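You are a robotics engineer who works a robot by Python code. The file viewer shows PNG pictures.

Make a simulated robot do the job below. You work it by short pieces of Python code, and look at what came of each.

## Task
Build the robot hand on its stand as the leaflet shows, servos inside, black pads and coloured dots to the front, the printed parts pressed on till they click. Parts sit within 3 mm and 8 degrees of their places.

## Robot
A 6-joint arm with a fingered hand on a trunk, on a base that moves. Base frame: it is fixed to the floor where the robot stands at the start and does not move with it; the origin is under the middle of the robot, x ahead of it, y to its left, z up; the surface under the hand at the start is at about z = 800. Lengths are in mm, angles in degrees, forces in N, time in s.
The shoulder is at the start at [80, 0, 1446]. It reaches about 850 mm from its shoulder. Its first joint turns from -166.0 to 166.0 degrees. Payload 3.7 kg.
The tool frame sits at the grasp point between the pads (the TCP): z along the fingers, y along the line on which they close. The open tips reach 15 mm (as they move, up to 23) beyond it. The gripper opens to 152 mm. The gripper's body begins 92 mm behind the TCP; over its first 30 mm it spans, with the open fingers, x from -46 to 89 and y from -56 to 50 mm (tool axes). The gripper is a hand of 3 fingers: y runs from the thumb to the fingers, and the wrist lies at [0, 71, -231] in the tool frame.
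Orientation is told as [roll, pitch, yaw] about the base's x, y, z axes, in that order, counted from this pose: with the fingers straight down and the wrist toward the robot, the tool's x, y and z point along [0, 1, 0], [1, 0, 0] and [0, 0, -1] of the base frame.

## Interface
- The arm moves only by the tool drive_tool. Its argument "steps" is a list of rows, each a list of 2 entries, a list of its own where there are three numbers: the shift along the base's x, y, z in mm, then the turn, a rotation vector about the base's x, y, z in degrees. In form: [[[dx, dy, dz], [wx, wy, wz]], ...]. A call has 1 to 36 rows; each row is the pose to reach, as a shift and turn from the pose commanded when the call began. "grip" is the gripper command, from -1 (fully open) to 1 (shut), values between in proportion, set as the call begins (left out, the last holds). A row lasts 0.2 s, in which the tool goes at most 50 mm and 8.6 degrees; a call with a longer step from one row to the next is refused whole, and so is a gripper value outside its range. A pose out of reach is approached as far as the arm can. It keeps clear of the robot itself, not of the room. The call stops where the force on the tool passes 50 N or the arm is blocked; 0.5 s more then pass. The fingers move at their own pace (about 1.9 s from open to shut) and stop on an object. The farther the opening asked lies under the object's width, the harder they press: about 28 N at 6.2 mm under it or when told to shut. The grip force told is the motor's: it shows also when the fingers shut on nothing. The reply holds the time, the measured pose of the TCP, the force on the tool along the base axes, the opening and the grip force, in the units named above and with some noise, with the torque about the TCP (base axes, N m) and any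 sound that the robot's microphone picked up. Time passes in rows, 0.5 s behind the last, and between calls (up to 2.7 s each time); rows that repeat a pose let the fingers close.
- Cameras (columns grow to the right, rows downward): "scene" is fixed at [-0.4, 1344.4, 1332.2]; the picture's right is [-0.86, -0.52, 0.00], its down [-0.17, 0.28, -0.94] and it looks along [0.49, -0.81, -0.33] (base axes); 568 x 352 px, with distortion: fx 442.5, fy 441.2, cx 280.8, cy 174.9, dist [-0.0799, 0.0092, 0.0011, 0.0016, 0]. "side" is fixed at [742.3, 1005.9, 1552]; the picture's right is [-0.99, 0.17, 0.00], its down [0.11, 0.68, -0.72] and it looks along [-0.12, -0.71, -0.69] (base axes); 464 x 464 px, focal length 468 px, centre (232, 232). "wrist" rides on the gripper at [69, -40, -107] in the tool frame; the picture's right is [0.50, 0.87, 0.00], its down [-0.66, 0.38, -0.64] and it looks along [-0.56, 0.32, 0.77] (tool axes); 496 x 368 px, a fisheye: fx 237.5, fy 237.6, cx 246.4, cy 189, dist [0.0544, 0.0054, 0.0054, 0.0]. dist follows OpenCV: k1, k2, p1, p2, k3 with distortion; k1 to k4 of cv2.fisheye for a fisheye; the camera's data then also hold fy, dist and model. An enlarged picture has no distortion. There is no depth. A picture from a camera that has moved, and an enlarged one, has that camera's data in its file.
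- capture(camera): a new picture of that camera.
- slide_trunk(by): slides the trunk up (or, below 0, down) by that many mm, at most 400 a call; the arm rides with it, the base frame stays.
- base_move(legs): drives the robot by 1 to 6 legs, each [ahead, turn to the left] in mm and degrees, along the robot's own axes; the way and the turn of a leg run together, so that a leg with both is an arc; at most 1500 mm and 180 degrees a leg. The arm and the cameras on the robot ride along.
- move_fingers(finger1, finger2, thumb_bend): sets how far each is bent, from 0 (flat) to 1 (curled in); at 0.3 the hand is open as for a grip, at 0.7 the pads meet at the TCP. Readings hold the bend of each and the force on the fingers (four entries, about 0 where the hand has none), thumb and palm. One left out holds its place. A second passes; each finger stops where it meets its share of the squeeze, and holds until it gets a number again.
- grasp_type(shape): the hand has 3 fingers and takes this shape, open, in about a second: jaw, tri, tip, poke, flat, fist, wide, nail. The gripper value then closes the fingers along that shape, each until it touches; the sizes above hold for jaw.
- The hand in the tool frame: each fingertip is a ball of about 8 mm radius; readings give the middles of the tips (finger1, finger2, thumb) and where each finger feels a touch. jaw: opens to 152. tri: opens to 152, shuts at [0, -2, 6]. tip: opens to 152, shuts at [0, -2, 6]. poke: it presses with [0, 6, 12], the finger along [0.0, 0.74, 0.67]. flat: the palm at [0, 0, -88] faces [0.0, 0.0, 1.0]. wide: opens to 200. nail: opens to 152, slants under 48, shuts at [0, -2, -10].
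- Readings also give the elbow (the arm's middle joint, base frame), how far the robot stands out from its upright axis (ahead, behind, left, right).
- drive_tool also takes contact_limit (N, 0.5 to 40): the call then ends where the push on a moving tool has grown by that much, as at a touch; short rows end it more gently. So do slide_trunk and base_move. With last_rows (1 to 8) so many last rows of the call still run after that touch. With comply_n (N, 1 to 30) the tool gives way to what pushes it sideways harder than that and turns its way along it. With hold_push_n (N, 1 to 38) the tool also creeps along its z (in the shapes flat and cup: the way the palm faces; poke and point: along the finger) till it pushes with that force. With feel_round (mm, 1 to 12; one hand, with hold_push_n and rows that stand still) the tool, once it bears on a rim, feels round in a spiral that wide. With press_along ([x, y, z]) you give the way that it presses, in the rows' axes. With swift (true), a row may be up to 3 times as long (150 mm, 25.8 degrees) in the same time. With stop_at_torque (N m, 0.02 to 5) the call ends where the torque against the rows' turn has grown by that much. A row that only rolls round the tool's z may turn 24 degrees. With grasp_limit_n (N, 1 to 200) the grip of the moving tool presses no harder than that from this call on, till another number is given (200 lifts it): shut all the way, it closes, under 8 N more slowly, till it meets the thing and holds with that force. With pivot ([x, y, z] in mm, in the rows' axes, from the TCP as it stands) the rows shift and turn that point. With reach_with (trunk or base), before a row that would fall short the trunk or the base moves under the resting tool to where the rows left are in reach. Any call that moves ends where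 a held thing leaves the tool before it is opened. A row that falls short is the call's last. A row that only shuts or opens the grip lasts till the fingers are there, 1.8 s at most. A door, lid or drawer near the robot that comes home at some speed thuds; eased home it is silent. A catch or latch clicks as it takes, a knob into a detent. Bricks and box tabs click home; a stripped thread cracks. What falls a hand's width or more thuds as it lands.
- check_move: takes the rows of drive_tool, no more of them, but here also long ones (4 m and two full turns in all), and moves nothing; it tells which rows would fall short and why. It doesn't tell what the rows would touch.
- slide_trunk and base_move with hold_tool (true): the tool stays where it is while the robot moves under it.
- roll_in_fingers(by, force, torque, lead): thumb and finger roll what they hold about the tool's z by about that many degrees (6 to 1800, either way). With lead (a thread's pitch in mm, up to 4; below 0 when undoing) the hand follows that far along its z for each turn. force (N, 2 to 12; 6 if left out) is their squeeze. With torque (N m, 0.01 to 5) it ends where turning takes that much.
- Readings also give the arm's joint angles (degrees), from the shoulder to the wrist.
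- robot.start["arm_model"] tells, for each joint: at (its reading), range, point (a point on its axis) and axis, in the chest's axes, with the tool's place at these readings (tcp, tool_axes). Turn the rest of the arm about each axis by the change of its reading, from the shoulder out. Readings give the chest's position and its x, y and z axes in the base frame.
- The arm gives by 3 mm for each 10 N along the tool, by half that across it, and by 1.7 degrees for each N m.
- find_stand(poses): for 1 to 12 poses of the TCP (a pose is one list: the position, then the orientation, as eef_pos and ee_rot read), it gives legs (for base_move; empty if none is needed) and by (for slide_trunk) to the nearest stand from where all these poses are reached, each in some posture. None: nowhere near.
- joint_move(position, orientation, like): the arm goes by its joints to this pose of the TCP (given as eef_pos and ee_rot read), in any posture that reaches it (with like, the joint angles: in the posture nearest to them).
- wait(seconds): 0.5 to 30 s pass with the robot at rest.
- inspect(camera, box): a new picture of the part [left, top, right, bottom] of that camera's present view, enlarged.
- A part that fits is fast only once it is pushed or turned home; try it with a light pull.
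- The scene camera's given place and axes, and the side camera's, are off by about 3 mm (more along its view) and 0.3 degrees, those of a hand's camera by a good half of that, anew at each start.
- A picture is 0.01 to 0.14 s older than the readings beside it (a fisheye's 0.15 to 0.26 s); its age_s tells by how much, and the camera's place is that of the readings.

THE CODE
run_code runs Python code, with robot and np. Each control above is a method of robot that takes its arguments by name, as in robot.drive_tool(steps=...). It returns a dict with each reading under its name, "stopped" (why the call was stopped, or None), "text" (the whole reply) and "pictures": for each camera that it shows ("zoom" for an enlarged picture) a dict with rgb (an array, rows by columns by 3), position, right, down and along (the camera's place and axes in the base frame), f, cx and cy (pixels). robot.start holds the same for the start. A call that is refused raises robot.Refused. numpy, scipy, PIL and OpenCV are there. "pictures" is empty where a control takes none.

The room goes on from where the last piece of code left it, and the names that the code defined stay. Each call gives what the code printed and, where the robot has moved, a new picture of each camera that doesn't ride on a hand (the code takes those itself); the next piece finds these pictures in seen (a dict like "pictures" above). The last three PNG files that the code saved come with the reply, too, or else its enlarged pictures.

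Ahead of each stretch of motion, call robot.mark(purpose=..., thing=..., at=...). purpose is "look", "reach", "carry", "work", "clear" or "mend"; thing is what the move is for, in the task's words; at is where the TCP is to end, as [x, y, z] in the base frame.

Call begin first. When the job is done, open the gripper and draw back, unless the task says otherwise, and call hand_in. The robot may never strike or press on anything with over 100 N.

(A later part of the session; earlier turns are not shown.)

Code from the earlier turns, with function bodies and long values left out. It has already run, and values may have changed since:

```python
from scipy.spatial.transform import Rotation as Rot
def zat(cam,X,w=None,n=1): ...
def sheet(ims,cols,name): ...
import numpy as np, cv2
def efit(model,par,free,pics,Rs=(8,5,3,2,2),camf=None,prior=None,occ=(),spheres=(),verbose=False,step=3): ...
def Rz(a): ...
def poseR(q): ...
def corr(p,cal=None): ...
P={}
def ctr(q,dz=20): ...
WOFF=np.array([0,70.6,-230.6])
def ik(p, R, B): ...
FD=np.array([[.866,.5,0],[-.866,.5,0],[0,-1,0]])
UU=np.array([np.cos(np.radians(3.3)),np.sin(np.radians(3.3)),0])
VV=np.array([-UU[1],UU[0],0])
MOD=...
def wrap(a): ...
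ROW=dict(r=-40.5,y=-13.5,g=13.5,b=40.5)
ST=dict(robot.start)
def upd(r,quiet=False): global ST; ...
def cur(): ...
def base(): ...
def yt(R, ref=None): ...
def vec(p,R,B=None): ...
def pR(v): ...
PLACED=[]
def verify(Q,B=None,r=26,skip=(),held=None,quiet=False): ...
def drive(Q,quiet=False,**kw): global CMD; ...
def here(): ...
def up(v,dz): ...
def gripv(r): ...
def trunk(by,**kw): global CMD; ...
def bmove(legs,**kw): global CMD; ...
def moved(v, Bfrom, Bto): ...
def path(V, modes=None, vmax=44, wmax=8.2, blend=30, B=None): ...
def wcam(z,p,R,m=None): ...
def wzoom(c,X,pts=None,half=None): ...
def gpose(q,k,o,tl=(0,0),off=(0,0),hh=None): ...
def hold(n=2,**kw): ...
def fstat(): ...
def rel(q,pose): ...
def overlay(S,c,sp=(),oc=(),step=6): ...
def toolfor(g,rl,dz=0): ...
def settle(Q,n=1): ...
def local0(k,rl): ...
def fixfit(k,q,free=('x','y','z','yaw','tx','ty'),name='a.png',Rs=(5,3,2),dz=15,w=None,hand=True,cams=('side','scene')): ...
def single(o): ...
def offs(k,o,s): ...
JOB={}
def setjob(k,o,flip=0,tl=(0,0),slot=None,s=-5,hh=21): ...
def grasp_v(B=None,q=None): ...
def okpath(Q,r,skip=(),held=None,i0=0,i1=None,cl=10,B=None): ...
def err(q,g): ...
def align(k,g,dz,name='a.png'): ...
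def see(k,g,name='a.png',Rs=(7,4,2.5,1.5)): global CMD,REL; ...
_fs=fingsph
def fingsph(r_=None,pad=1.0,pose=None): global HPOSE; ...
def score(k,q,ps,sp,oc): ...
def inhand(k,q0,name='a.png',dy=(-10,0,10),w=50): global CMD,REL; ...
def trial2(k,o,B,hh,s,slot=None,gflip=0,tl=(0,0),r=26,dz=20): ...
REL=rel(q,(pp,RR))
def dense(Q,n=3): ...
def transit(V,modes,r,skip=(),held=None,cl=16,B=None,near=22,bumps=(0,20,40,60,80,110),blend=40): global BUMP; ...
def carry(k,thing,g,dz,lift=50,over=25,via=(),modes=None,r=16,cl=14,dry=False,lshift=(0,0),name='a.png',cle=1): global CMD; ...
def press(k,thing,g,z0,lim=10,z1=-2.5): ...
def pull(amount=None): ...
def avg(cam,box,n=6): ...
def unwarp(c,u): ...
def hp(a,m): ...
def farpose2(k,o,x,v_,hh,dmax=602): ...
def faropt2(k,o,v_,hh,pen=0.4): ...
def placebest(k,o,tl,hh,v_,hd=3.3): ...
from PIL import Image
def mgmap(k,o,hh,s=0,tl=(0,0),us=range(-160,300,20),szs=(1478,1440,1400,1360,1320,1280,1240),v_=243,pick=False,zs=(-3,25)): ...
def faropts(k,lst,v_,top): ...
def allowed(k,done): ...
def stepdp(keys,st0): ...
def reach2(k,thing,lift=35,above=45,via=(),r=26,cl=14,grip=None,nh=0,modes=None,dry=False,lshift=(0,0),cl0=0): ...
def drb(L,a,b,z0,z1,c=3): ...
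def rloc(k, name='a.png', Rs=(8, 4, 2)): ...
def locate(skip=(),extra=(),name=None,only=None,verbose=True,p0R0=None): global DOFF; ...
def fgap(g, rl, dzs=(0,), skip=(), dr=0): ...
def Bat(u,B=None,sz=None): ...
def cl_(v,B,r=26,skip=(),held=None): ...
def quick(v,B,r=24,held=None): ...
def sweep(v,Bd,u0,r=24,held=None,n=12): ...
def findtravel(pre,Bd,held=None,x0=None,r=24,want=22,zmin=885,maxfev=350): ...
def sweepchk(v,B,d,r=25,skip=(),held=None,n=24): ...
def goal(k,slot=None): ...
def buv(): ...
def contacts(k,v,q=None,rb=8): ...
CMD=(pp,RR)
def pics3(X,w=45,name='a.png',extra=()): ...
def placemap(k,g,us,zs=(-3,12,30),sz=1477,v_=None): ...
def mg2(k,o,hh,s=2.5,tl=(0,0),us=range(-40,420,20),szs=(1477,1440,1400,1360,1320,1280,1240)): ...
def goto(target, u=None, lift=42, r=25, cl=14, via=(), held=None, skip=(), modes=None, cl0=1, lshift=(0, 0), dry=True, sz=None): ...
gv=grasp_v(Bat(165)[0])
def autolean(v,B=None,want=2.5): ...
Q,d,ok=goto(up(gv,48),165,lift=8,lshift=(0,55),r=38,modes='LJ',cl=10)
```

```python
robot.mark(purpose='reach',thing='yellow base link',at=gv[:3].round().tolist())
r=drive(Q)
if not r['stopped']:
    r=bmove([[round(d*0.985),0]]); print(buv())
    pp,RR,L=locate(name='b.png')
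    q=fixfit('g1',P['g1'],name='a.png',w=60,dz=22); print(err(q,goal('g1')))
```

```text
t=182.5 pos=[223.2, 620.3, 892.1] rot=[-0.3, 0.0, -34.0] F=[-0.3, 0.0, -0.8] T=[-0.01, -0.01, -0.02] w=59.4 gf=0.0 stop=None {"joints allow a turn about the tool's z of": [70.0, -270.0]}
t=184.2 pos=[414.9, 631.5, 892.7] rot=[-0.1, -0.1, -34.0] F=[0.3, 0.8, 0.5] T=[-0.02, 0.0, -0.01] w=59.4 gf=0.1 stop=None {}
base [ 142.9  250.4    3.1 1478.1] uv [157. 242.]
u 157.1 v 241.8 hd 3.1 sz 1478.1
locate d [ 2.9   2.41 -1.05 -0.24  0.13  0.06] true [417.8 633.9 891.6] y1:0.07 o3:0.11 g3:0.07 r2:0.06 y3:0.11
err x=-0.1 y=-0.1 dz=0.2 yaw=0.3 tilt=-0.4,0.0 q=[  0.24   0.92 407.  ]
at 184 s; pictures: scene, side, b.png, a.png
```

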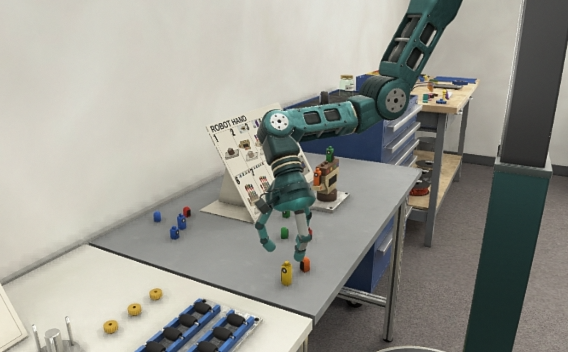

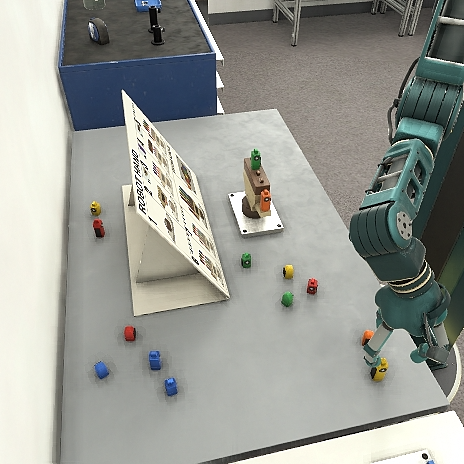

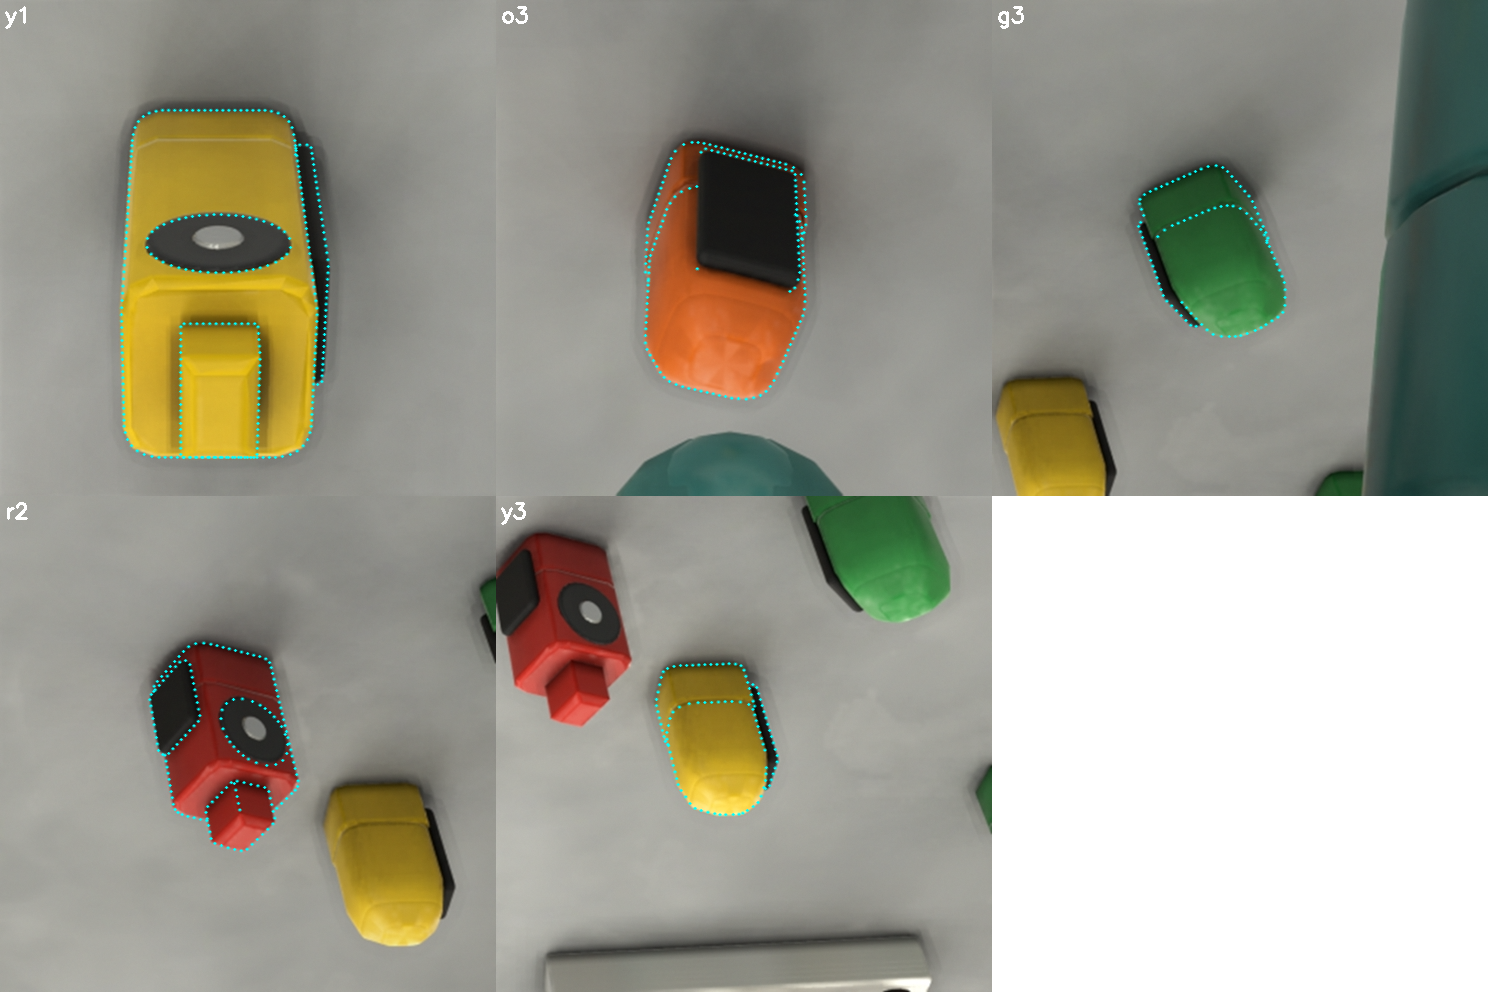

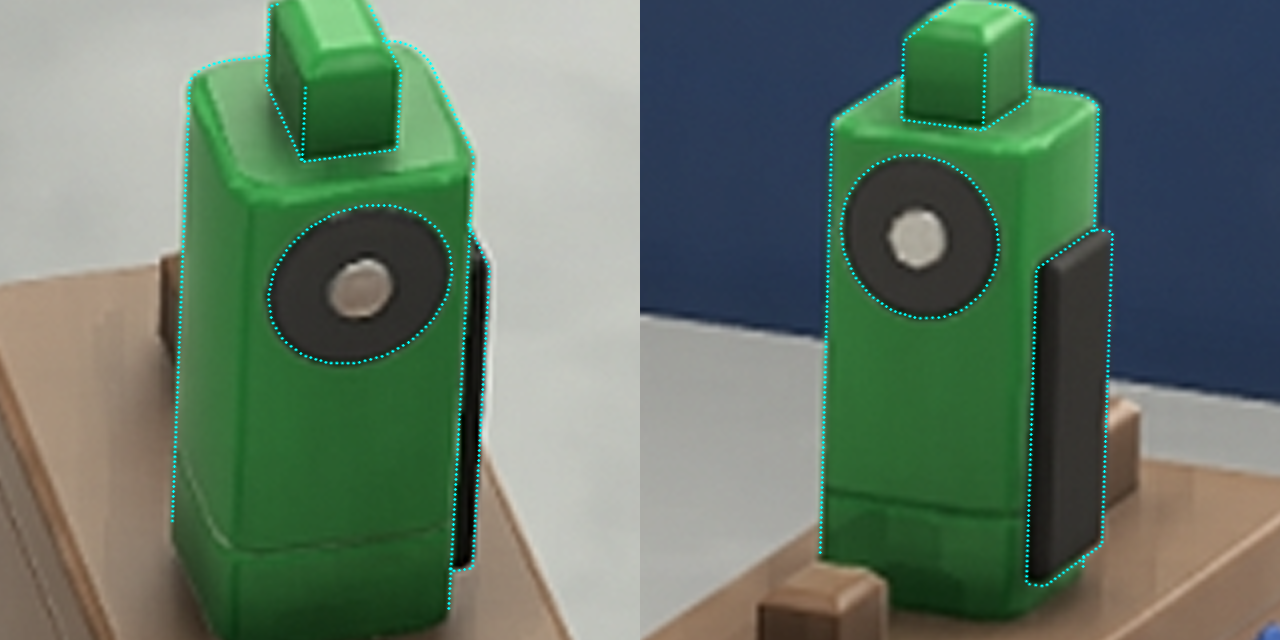

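```python
def offset(k,v):
    gv=grasp_v(); f,d=single(JOB['o']); a=np.radians(P[k]['yaw']+d); e=(v-gv)[:3]
    return np.array([e[0]*np.cos(a)+e[1]*np.sin(a),-e[0]*np.sin(a)+e[1]*np.cos(a),e[2],wrap(v[3]-gv[3])])
def close(k,force,dy=(-8,0,8)):
    global TRUE
    hold(1,grip=1,grasp_limit_n=force,quiet=True); upd(robot.wait(seconds=0.5),True); fstat()
    return inhand(k,P[k],'a.png',dy,50)
def grab2(k,force=10,r=27,cl=3,vmax=18,tol=(1.8,1.6,3,3)):
    global CMD,TRUE
    pp,RR,L=locate(); CMD=(pp,RR); gv=grasp_v(); h0=here()
    Q=settle(path([h0,up(gv,min(22,(h0[2]-gv[2])*.6)),gv],vmax=vmax),2)
    if not okpath(Q,r+1,skip=(k,),cl=cl): print('not driven'); return
    r_=drive(Q,grip=gripv(r),quiet=True)
    if r_['stopped']: print(r_['stopped']); return
    pp,RR,L=locate(); CMD=TRUE=(pp,RR); e=offset(k,vec(pp,RR)); print('off (along single, across, z, yaw)',e.round(1))
    if np.any(np.abs(e)>tol): print('not closed'); return
    return close(k,force)
_loc2=locate; TRUE=None
def locate(skip=(),extra=(),name=None,only=None,verbose=True,p0R0=None):
    # with nothing in view, keep the last sighted pose if the arm has not moved since
    pp,RR,L=_loc2(skip=skip,extra=extra,name=name,only=only,verbose=verbose,p0R0=p0R0)
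    if L is None and TRUE is not None and np.linalg.norm(TRUE[0]-cur()[0])<5: pp,RR=TRUE
    return pp,RR,L
q=grab2('y1',10)
```

```text
locate d [ 2.9   2.38 -1.06 -0.23  0.13  0.07] true [417.8 633.9 891.6] y1:0.09 o3:0.11 g3:0.06 r2:0.07 y3:0.10
7 rows; joint margin (20.1, 6, [-50.0, 28.0, 43.0, 41.0, -78.0, 75.0]) max dj 5 near: {'o3': (14, 6)}
locate d [-0.04  1.93 -0.25 -0.18 -0.03  0.01] true [420.2 633.6 844.2] y1:0.07 r2:0.09
off (along single, across, z, yaw) [ 0.2 -0.8  0.6 -0.2]
tips [[16.6, 10.2, 5.4], [-9.8, 5.3, 5.0], [-0.4, -16.5, 5.6]] r [19.5 11.1 16.5] ff [3.5, 3.1, 0.0, 0.1, 3.3, 0.0] bend [0.64, 0.69, 0.65] {'touch': [[14.2, 4.7, 7.5], [-3.6, 1.5, 6.2], [2.7, -9.8, 5.9]]}
locate d [-0.39  1.43  0.61 -0.01  0.01 -0.01] true [419.6 632.9 845. ] r2:0.11
in hand: err x=-1.5 y=-1.5 dz=1.1 yaw=-0.6 tilt=-1.9,1.0 q=[   0.     0.9 1152. ] scores [-131. -138. -141. -144.]
rel [ 1.2 -0.8 43.8]
at 188 s; pictures: scene, side, a.png
```

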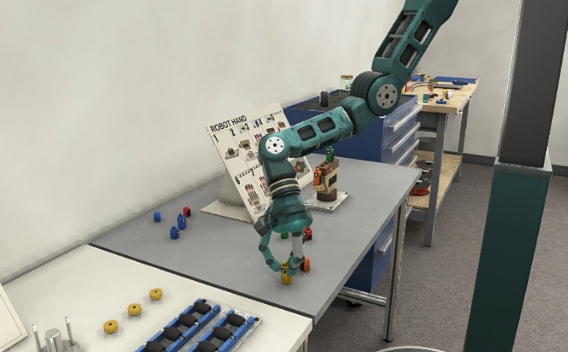

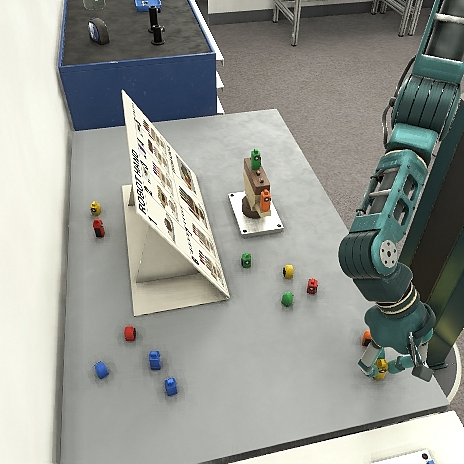

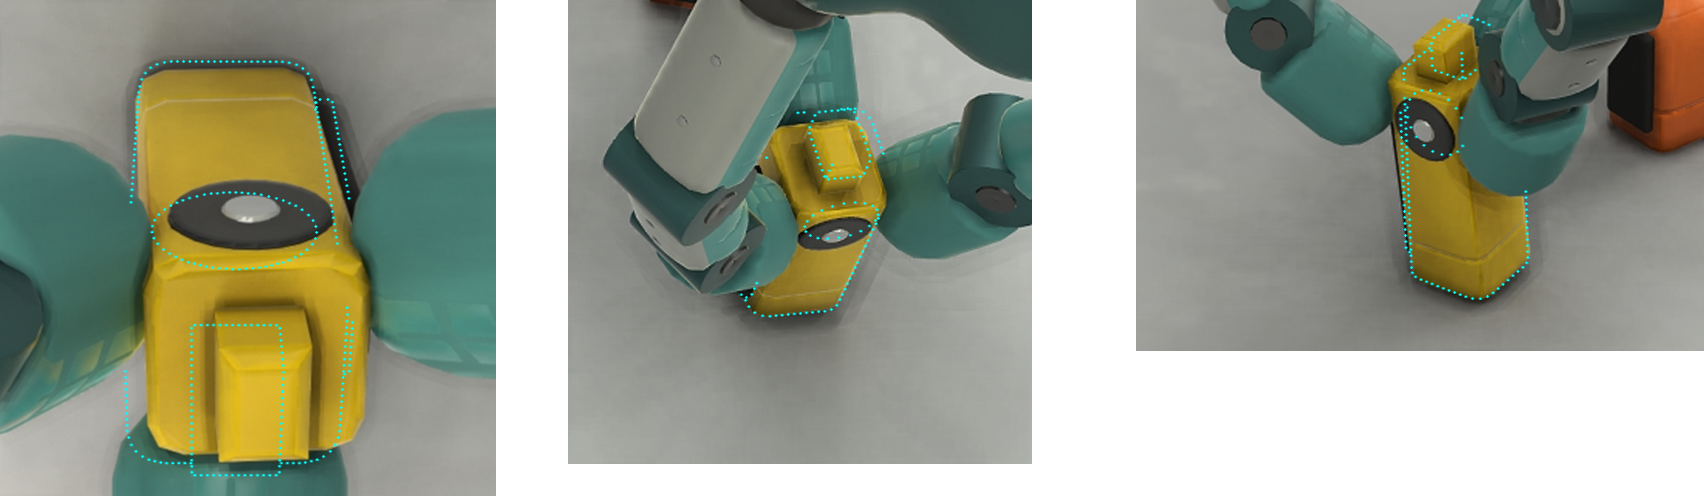

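```python
def inhand2(k,q0,name='a.png',w=50,tls=((0,0),(5,0),(-5,0),(0,5),(0,-5)),dy=(0,),pose=None,hh=None):
    global CMD,REL
    if pose is None: pp,RR,L=locate(skip=(k,),extra=local0(k,rel(q0,cur())))
    else: pp,RR=pose
    W=robot.capture(camera='wrist')['pictures']['wrist']; sp=fingsph(ST,1,(pp,RR)); q0=dict(q0); q0.setdefault('tx',0); q0.setdefault('ty',0)
    oc=[s for n in P if n!=k and np.linalg.norm(ctr(P[n])-ctr(q0))<170 for s in MOD[n](P[n])]
    cams=[c for c in('side','scene') if not(c=='scene' and ctr(q0)@UU>860 and ctr(q0)@VV<230)]
    zw=wcam(wzoom(wcam(W,pp,RR),None,MOD[k](q0)),pp,RR); zw['rs']=max(1,zw['f']/520); zw['w']=0.5
    ps=[zw]+[corr(zat(c,ctr(q0,q0['h']/2),w=w,n=2)) for c in cams]
    for c in ps[1:]: c['rs']=c['f']/3500
    # the grip centre from the fingertips
    T=np.array(ST['fingertips']); f,d=single(JOB['o']); n=np.array(FD[f]); t=np.cross([0,0,1.],n); o_=[i for i in range(3) if i!=f]
    cg=pp+RR@(n*(T[f]@n-15.5)+t*(T[o_]@t).mean()+[0,0,T[:,2].mean()]); hg=cg[2]-q0['z']-0.7
    C=[]
    for a in dy:
        for tl_ in tls:
            s=dict(q0,yaw=q0['yaw']+a,tx=q0['tx']+tl_[0],ty=q0['ty']+tl_[1]); X=cg-poseR(s)[:,2]*hg; s.update(x=X[0],y=X[1],z=X[2])
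            s=efit(MOD[k],s,['x','y','z','yaw','tx','ty'],ps,Rs=(8,5,3,2),spheres=sp,occ=oc,prior={'z':(q0['z']+1,2)},step=4); C.append((score(k,s,ps,sp,oc),s))
    q=max(C,key=lambda t:t[0])[1]; q=efit(MOD[k],q,['x','y','z','yaw','tx','ty'],ps,Rs=(2,1.5),spheres=sp,occ=oc)
    print('in hand:',err(q,q0),'scores',np.round(sorted([c[0] for c in C])[::-1][:5])); REL=rel(q,(pp,RR)); CMD=(pp,RR); print('rel',REL[0].round(1))
    if name: sheet([overlay(MOD[k](q),a,sp,oc) for a in ps],3,name)
    return q
q=inhand2('y1',P['y1'])
```

```text
locate d [-0.39  1.43  0.61 -0.01  0.01 -0.01] true [419.6 632.9 845. ] r2:0.11
in hand: err x=-1.8 y=-1.7 dz=1.1 yaw=0.0 tilt=-3.9,4.0 q=[   0.17    0.88 1125.  ] scores [13.  7.  3.  3.  2.]
rel [ 0.8 -0.9 43.8]
at 188 s; pictures: a.png
```

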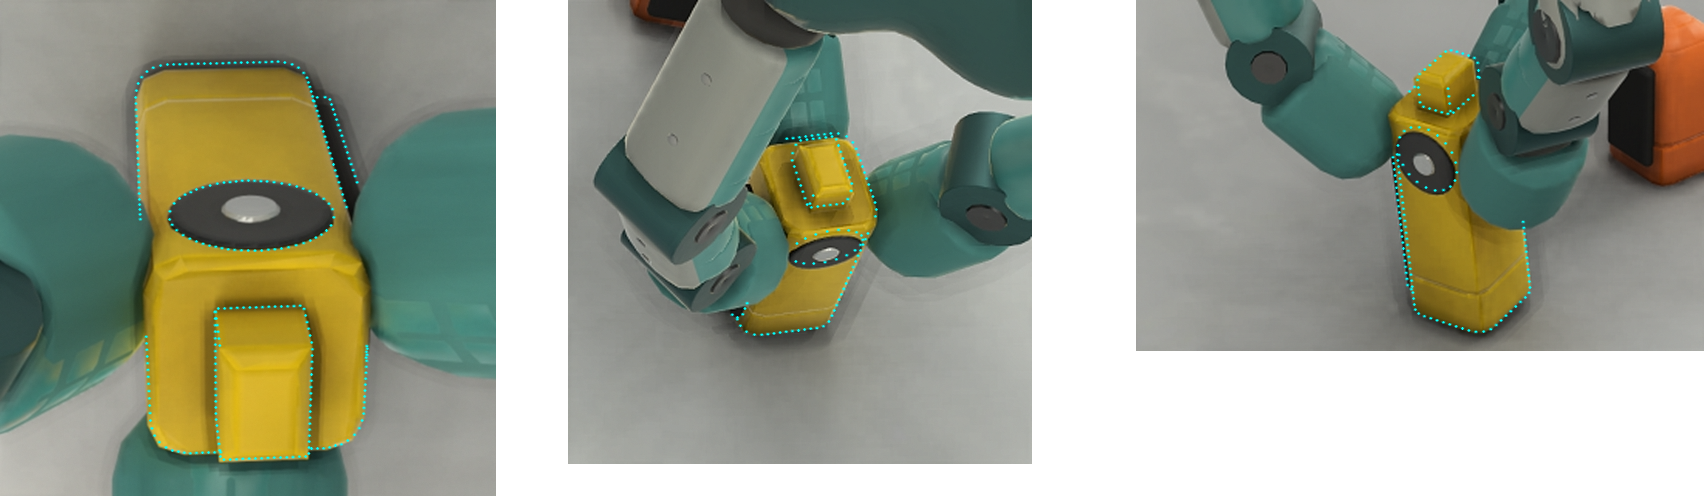

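```python
q=inhand2('y1',P['y1'],tls=((-6,4),(-8,4),(-7,3),(-5,3)),pose=TRUE)
g=goal('y1'); print(fgap(g,REL,(0,5,11,20)),fgap(g,REL,(0,5,11,20),dr=8)); tv=vec(*toolfor(g,REL,0)); print(tv,[round(ik(*pR(up(tv,z)),base())['mg']) for z in (-3,0,12,40)])
carry('y1','yellow base link',g,12,lift=50,over=45,dry=True,cle=0)
carry('y1','yellow base link',g,12,lift=50,over=45,dry=True,cle=0,modes='LJL')
```

```text
in hand: err x=-1.7 y=-1.7 dz=1.2 yaw=-0.5 tilt=-5.2,4.3 q=[   0.35    0.78 1101.  ] scores [74. 74. 74. 73.]
rel [ 0.2 -1.  42.9]
{'bar': 18.7, 'g1': 5.3} {'bar': 18.1, 'g1': 8.2}
[548.24 194.52 971.01 153.36  -6.02   3.69] [13, 13, 12, 10]
bump 0 rows 31 margin 7 clear (20, 'h_o1') max lean 39
31 rows; joint margin (6.8, 17, [-19.0, 0.0, 114.0, -42.0, -108.0, -79.0]) max dj 10 near: {'h_bar': (4, 30), 'g1': (7, 30), 'h_g1': (9, 30), 'h_o1': (20, 19)}
target [548.24 194.52 983.01 153.36  -6.02   3.69]
not driven
bump 0 rows 31 margin 10 clear (36, 'h_bar') max lean 59
31 rows; joint margin (10.0, 26, [4.0, -0.0, 122.0, -21.0, -87.0, -162.0]) max dj 9 near: {'h_bar': (4, 30), 'g1': (7, 30), 'h_g1': (9, 30)}
target [548.24 194.52 983.01 153.36  -6.02   3.69]
not driven
at 188 s; pictures: scene, side, a.png
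```

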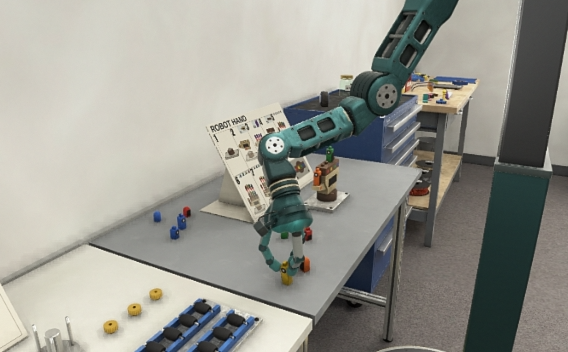

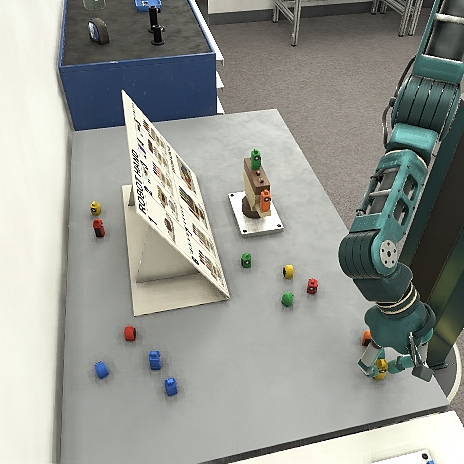

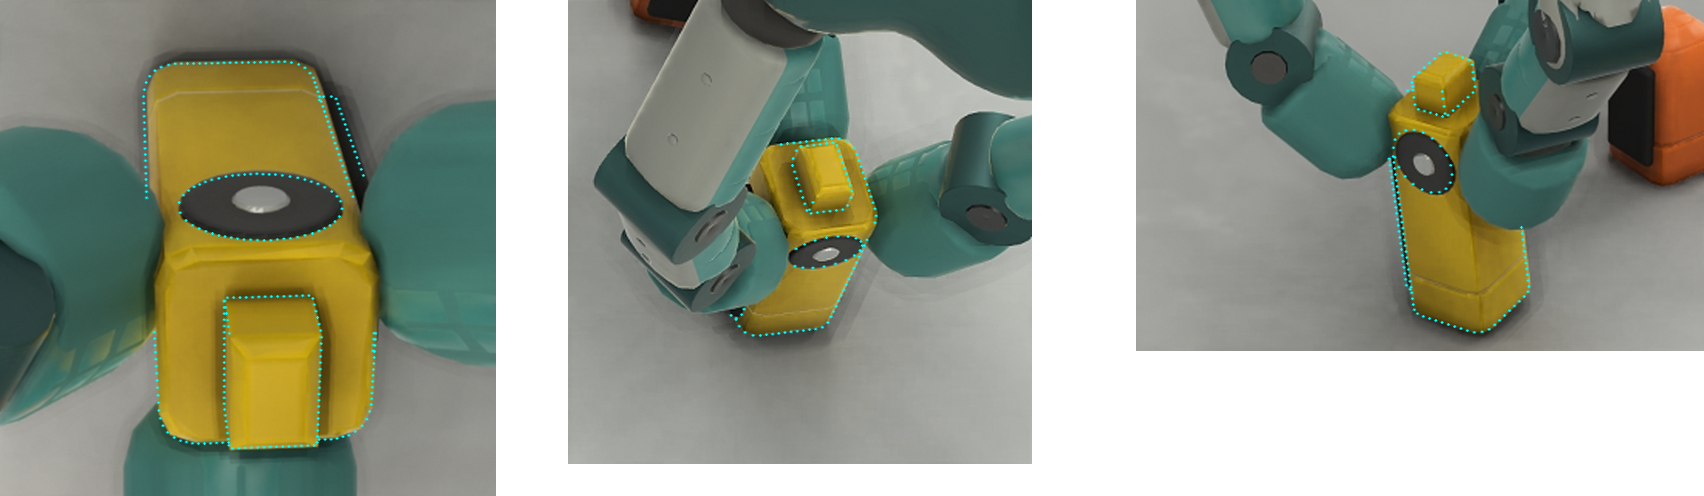

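```python
TRUE=None
q=carry('y1','yellow base link',g,12,lift=50,over=45,cle=0)
```

```text
bump 0 rows 31 margin 7 clear (20, 'h_o1') max lean 39
31 rows; joint margin (6.8, 17, [-19.0, 0.0, 114.0, -42.0, -108.0, -79.0]) max dj 10 near: {'h_bar': (4, 30), 'g1': (7, 30), 'h_g1': (9, 30), 'h_o1': (20, 19)}
target [548.24 194.52 983.01 153.36  -6.02   3.69]
t=194.4 pos=[548.3, 191.7, 984.3] rot=[7.0, -0.4, 153.4] F=[-0.2, -0.4, 0.2] T=[0.02, -0.02, -0.01] w=18.6 gf=9.7 stop=None {'mean force': [0.57, 0.08, 0.0], 'touch': [[14.6, 5.3, 5.2], [-3.6, 2.5, 5.1], [2.7, -9.5, 5.6]], "joints allow a turn about the tool's z of": [70.0, -10.0]}
tips [[15.9, 8.7, 4.4], [-8.9, 4.2, 4.9], [0.8, -15.2, 5.5]] r [18.1  9.8 15.2] ff [8.8, 5.4, 0.1, 0.0, 7.8, 0.0] bend [0.65, 0.7, 0.65] {'touch': [[14.6, 5.3, 5.2], [-3.6, 2.5, 5.1], [2.7, -9.5, 5.6]]}
locate d [-0.15  1.19 -0.1   0.22  0.21 -0.06] true [548.2 192.9 984.2] g1:0.06 bar:0.10 stand:0.08 g2:0.09
err x=0.1 y=-3.0 dz=12.6 yaw=1.6 tilt=-1.7,-0.7 q=[  0.25   0.9  824.  ] | slip [ 1.1 -0.8  0.7] | arm off [-0.1 -1.6  1.2]
at 194 s; pictures: scene, side, a.png
```

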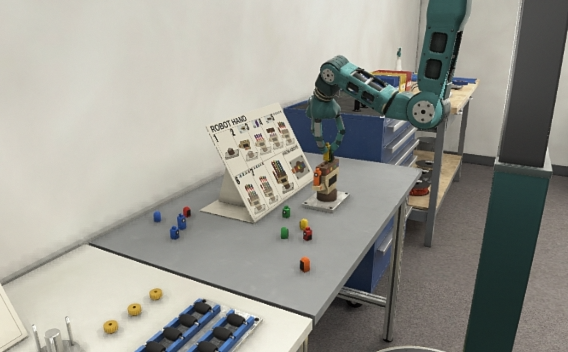

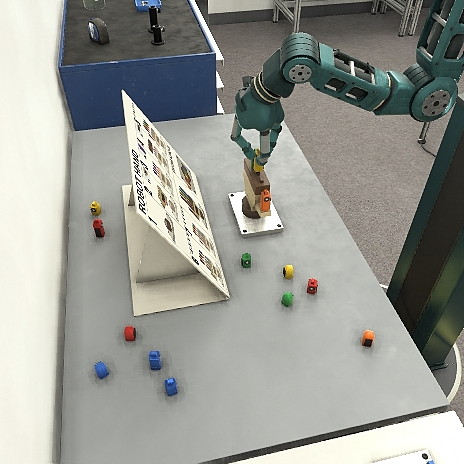

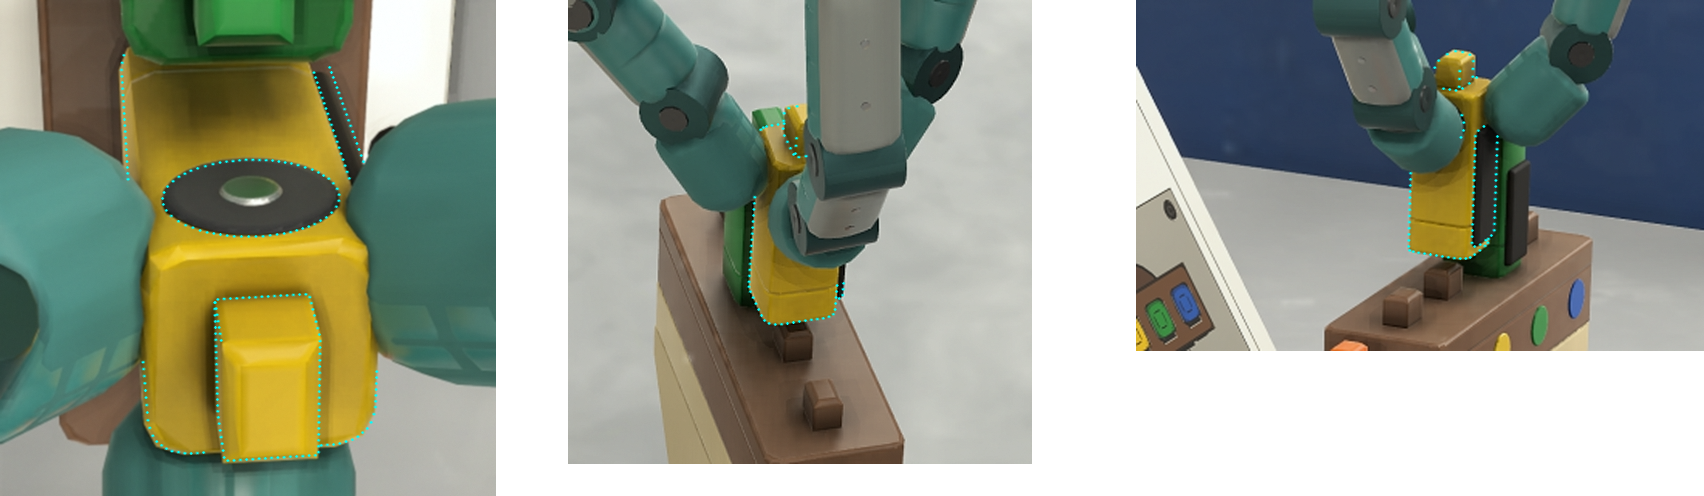

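```python
def fine(q,g,t=1.1): return abs(q['x']-g['x'])<t and abs(q['y']-g['y'])<t and abs(wrap(q['yaw']-g['yaw']))<2.5 and np.hypot(q['tx'],q['ty'])<2.5 and q['_q'][1]>.7
q=align('y1',g,10.5)
if q and fine(q,g,1.3):
    r=press('y1','yellow base link',g,min(10,q['z']-g['z']),lim=9,z1=-3); q=see('y1',g)
    if r and r.get('heard'): pull()
```

```text
locate d [-0.85  0.65 -0.3   0.07  0.26  0.02] true [548.8 195.  982.3] g1:0.06 bar:0.16 stand:0.11 g2:0.10
err x=0.2 y=0.1 dz=11.0 yaw=-0.1 tilt=-0.1,0.0 q=[  0.2    0.95 831.  ] | slip [ 0.1 -0.2 -0.4] | arm off [0.1 0.4 0. ]
press: [549.0, 194.5, 970.3] F [-1.0, 0.9, 7.9] heard snap stop  seat tcp [548.6 194.7 971.3]
tips [[15.9, 8.7, 4.4], [-8.9, 4.2, 4.9], [0.8, -15.2, 5.5]] r [18.1  9.8 15.2] ff [11.0, 5.9, 0.0, 0.0, 8.8, 0.1] bend [0.65, 0.7, 0.65] {'touch': [[14.1, 5.1, 6.6], [-3.9, 2.8, 5.2], [2.6, -11.0, 4.7]]}
locate d [-0.17  0.32  0.16  0.03  0.18 -0.04] true [548.8 194.8 970.5] g1:0.06 bar:0.09 stand:0.16 g2:0.13 r2:0.18
err x=0.0 y=-0.4 dz=0.2 yaw=-0.2 tilt=-0.5,0.2 q=[  0.16   0.95 663.  ] | slip [ 0.6  0.1 -1. ] | arm off [0.2 0.1 2.1]
pull: cmd +5.5 moved 3.2 F [-0.4, 1.6, -4.0] mean [-0.1, 0.01, -3.75] heard None
at 199 s; pictures: scene, side, a.png
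```

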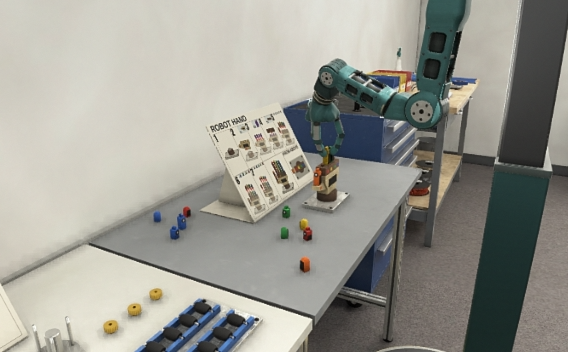

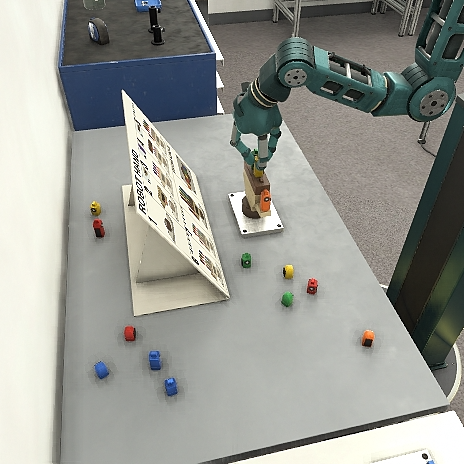

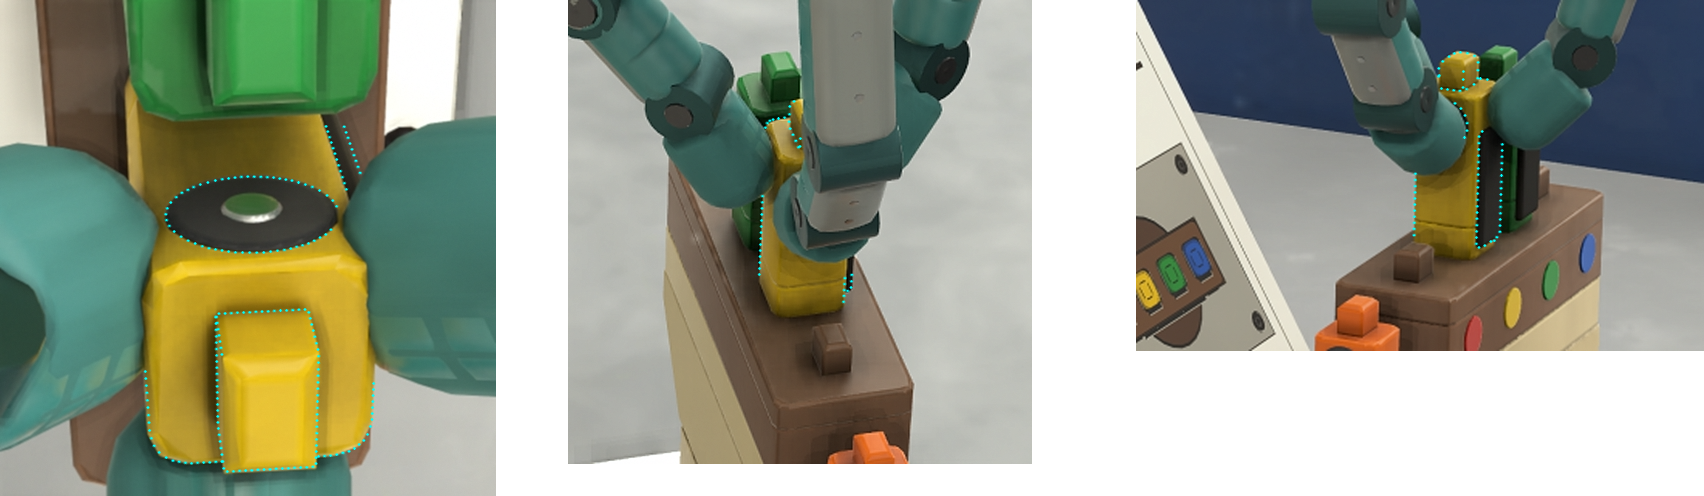

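```python
def placed(k): P[k].update(goal(k),tx=0,ty=0); PLACED.append(k)
placed('y1')
B=base()
for u in (240,260,280,300):
    for sz in (1340,1380,1400,1420):
        print(u,sz,trial2('b1',-90,Bat(u,B,sz)[0],28,2.5).split('|')[0],end=' || ')
    print(trial2('b1',-90,Bat(u,B,1477)[0],28,2.5).split('|')[1])
Image.new('RGB',(8,8)).save('a.png')
```

```text
240 1340 b1 o=-90 pick yaw 171 mg 13 near -0 b2  || 240 1380 b1 o=-90 pick yaw 171 mg -7 near -0 b2  || 240 1400 b1 o=-90 pick yaw 171 mg -17 near -0 b2  || 240 1420 b1 o=-90 pick yaw 171 mg -28 near -0 b2  ||  place yaw 93 mg 16 col 78
260 1340 b1 o=-90 pick yaw 171 mg 28 near -0 b2  || 260 1380 b1 o=-90 pick yaw 171 mg 8 near -0 b2  || 260 1400 b1 o=-90 pick yaw 171 mg -3 near -0 b2  || 260 1420 b1 o=-90 pick yaw 171 mg -14 near -0 b2  ||  place yaw 93 mg 17 col 59
280 1340 b1 o=-90 pick yaw 171 mg 39 near -0 b2  || 280 1380 b1 o=-90 pick yaw 171 mg 22 near -0 b2  || 280 1400 b1 o=-90 pick yaw 171 mg 11 near -0 b2  || 280 1420 b1 o=-90 pick yaw 171 mg -1 near -0 b2  ||  place yaw 93 mg 18 col 41
300 1340 b1 o=-90 pick yaw 171 mg 37 near -0 b2  || 300 1380 b1 o=-90 pick yaw 171 mg 35 near -0 b2  || 300 1400 b1 o=-90 pick yaw 171 mg 24 near -0 b2  || 300 1420 b1 o=-90 pick yaw 171 mg 12 near -0 b2  ||  place yaw 93 mg 17 col 23
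at 199 s; pictures: a.png
```

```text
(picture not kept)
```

```python
def fgapv(v,r,skip=(),dzs=(0,)):
    S=dict(ST); S['fingertips']=[(np.array(d)*r+[0,0,5.8]).tolist() for d in FD]; out={}
    for dz in dzs:
        sp=np.array([np.r_[s[0],s[1]] for s in _fs(S,0,pR(up(v,dz)))])
        for n in P:
            if n in skip or n=='stand': continue
            q=P[n]; L=(sp[:,:3]-[q['x'],q['y'],q['z']])@Rz(q['yaw'])
            d=drb(L,q['a'],q.get('b',17.8),0,q['h'])
            if n[1] in '12': d=np.minimum(d,drb(L,7,10,0,q['h']+8,0))
            if n=='bar':
                for y in ROW.values(): d=np.minimum(d,drb(L-[0,y,0],7,10,0,32,0))
            d=d-sp[:,3]; out[n]=min(out.get(n,99),round(float(d.min()),1))
    return {a:b for a,b in out.items() if b<22}
for hh in (27,29,30):
    setjob('b1',-90,0,(0,0),None,s=2.5,hh=hh); gv=grasp_v()
    print(hh,[(r,fgapv(gv,r,('b1',))) for r in (17,22,25,27)])
    p,R=gpose(goal('b1'),'b1',-90,(0,0),offs('b1',-90,2.5),hh); print('   place',[(r,fgapv(vec(p,R),r,('b1',),(0,6,12,20))) for r in (17,24)])
Image.new('RGB',(8,8)).save('a.png')
```

```text
27 [(17, {'b2': 7.2}), (22, {'b2': 4.3}), (25, {'b2': 2.4}), (27, {'b2': 1.3})]
   place [(17, {'g1': 4.6, 'bar': 14.6}), (24, {'g1': 7.1, 'bar': 19.0})]
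29 [(17, {'b2': 8.4}), (22, {'b2': 5.3}), (25, {'b2': 3.6}), (27, {'b2': 2.6})]
   place [(17, {'g1': 4.6, 'bar': 16.3}), (24, {'g1': 7.1, 'bar': 20.6})]
30 [(17, {'b2': 8.9}), (22, {'b2': 5.8}), (25, {'b2': 4.3}), (27, {'b2': 3.3})]
   place [(17, {'g1': 4.6, 'bar': 17.1}), (24, {'g1': 7.1, 'bar': 21.3})]
at 199 s; pictures: a.png
```

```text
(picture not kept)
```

```python
setjob('b1',-90,0,(0,0),None,s=2.5,hh=29); Bp=Bat(272,base(),1375)[0]; gv=grasp_v(Bp); by=1375-base()[3]; print(gv,by)
Q,d,ok=goto(up(gv,45-by),272,lift=38,r=24,modes='LJ'); print(Q.round())
Q,d,ok=goto(up(gv,45-by),272,lift=38,r=24,modes='LW'); print(Q.round())
print(fgap(goal('y1'),REL,(0,5,11,20),skip=('y1',),dr=7))
Image.new('RGB',(8,8)).save('a.png')
```

```text
[806.8  550.37 835.11 170.96   0.    -0.  ] -102.09999999999991
bump 110 rows 12 margin 11 clear (-1, 'leaf') max lean 6
11 rows; joint margin (13.7, 0, [1.0, 5.0, 115.0, -21.0, -86.0, -158.0]) max dj 7 near: {'leaf': (1, 6), 'y1': (13, 0)}
sweep {'leaf': 23}
ok False drive 112 end [695. 544. 982. 171.   0.   0.]
[[ 549.  195.  999.  152.   -4.    4.]
 [ 580.  219. 1005.  154.   -4.    4.]
 [ 610.  248.  997.  155.   -4.    3.]
 [ 636.  281.  991.  157.   -3.    3.]
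 [ 658.  317.  986.  159.   -3.    2.]
 [ 675.  355.  982.  161.   -2.    2.]
 [ 688.  395.  980.  163.   -2.    1.]
 [ 696.  437.  979.  165.   -1.    1.]
 [ 699.  479.  979.  167.   -1.    0.]
 [ 698.  515.  981.  169.   -0.    0.]
 [ 696.  536.  982.  170.   -0.    0.]
 [ 695.  544.  982.  171.    0.    0.]]
bump 0 rows 12 margin 11 clear (14, 'y1') max lean 6
11 rows; joint margin (14.1, 0, [-1.0, 2.0, 119.0, -22.0, -89.0, -158.0]) max dj 9 near: {'y1': (22, 0)}
sweep {'leaf': 23}
ok True drive 112 end [695. 544. 982. 171.   0.   0.]
[[ 549.  195.  998.  152.   -4.    4.]
 [ 563.  227. 1011.  154.   -4.    4.]
 [ 578.  264. 1007.  156.   -3.    4.]
 [ 594.  301. 1003.  158.   -3.    3.]
 [ 610.  338. 1000.  160.   -3.    3.]
 [ 625.  375.  997.  162.   -2.    2.]
 [ 641.  412.  993.  164.   -2.    2.]
 [ 656.  449.  990.  166.   -1.    1.]
 [ 671.  487.  987.  168.   -1.    1.]
 [ 684.  518.  984.  170.   -0.    0.]
 [ 692.  537.  983.  171.   -0.    0.]
 [ 695.  544.  982.  171.    0.   -0.]]
{'bar': 18.4, 'g1': 7.5}
at 199 s; pictures: scene, side, a.png
```

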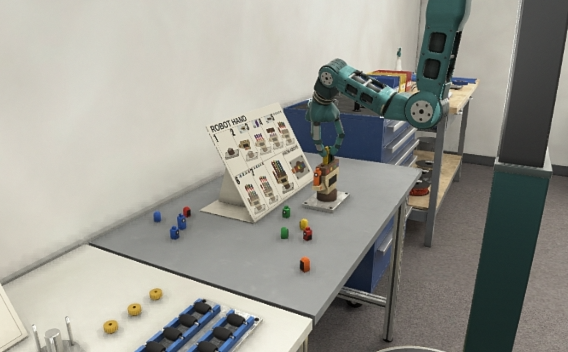

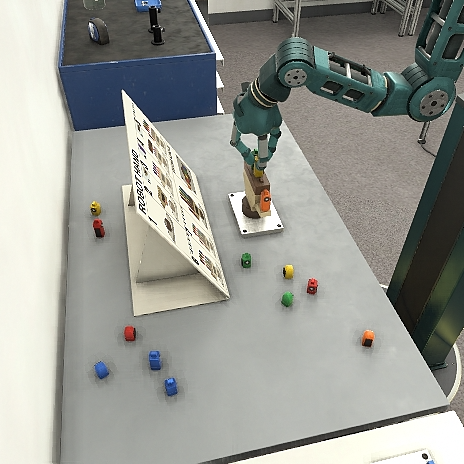

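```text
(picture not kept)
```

```python
def trunkchk(v,B,by,r=25,skip=(),held=None):
    W={}
    for t in np.linspace(0,by,9):
        w=verify([up(v,t)],(*B[:3],B[3]+t),r,skip,held,quiet=True)[1]
        for a,b in w.items(): W[a]=min(W.get(a,999),b[0])
    print('trunk way',{a:b for a,b in W.items() if b<50}); return min(W.values())
def release(thing,r=24):
    robot.mark(purpose='clear',thing=thing,at=up(here(),38)[:3].round().tolist()); hold(1,grip=gripv(r),quiet=True); fstat(); return max(ST['finger forces'])<1
if trunkchk(up(gv,45-by),Bat(272)[0],by,24)>12 and release('yellow base link'):
    robot.mark(purpose='reach',thing='blue base link',at=gv[:3].round().tolist())
    r=drive(Q)
    if not r['stopped']:
        r=bmove([[round(d),0]])
        if trunkchk(here(),base(),by,24)>12:
            r=trunk(round(by)); print(buv()); pp,RR,L=locate(name='b.png')
    q=fixfit('y1',P['y1'],name='a.png',w=60,dz=22); print(err(q,goal('y1')))
```

```text
trunk way {'leaf': 31, 'b1': 25, 'b2': 39}
tips [[20.4, 12.7, 6.3], [-20.9, 12.0, 6.0], [0.3, -24.5, 5.8]] r [24.  24.1 24.5] ff [0.0, 0.0, 0.1, 0.1, 0.0, 0.0] bend [0.61, 0.62, 0.62] {}
t=203.5 pos=[694.3, 543.8, 979.1] rot=[-0.1, 0.0, 171.1] F=[0.5, 0.7, -0.5] T=[0.01, -0.02, -0.01] w=31.7 gf=0.0 stop=None {"joints allow a turn about the tool's z of": [40.0, -30.0]}
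t=205.2 pos=[804.6, 548.2, 979.0] rot=[-0.1, -0.1, 171.1] F=[0.0, 0.8, 0.7] T=[-0.01, -0.01, -0.01] w=31.7 gf=0.0 stop=None {}
base [ 255.2  258.6    2.9 1477.1] uv [270. 243.]
trunk way {'leaf': 28, 'b1': 21, 'b2': 37}
t=207.1 pos=[804.7, 550.1, 877.7] rot=[-0.2, 0.0, 171.1] F=[0.7, -0.7, 0.1] T=[-0.02, 0.04, 0.0] w=31.7 gf=0.0 stop=None {}
u 268.9 v 244.0 hd 2.9 sz 1377.0
locate d [ 0.97  1.51 -0.49  0.17  0.23  0.01] true [805.7 551.6 877.2] r3:0.07 b1:0.06 b3:0.11 b2:0.05
err x=0.2 y=-0.4 dz=0.3 yaw=-0.5 tilt=-0.7,-0.2 q=[  0.17   0.91 444.  ]
at 207 s; pictures: scene, side, b.png, a.png
```

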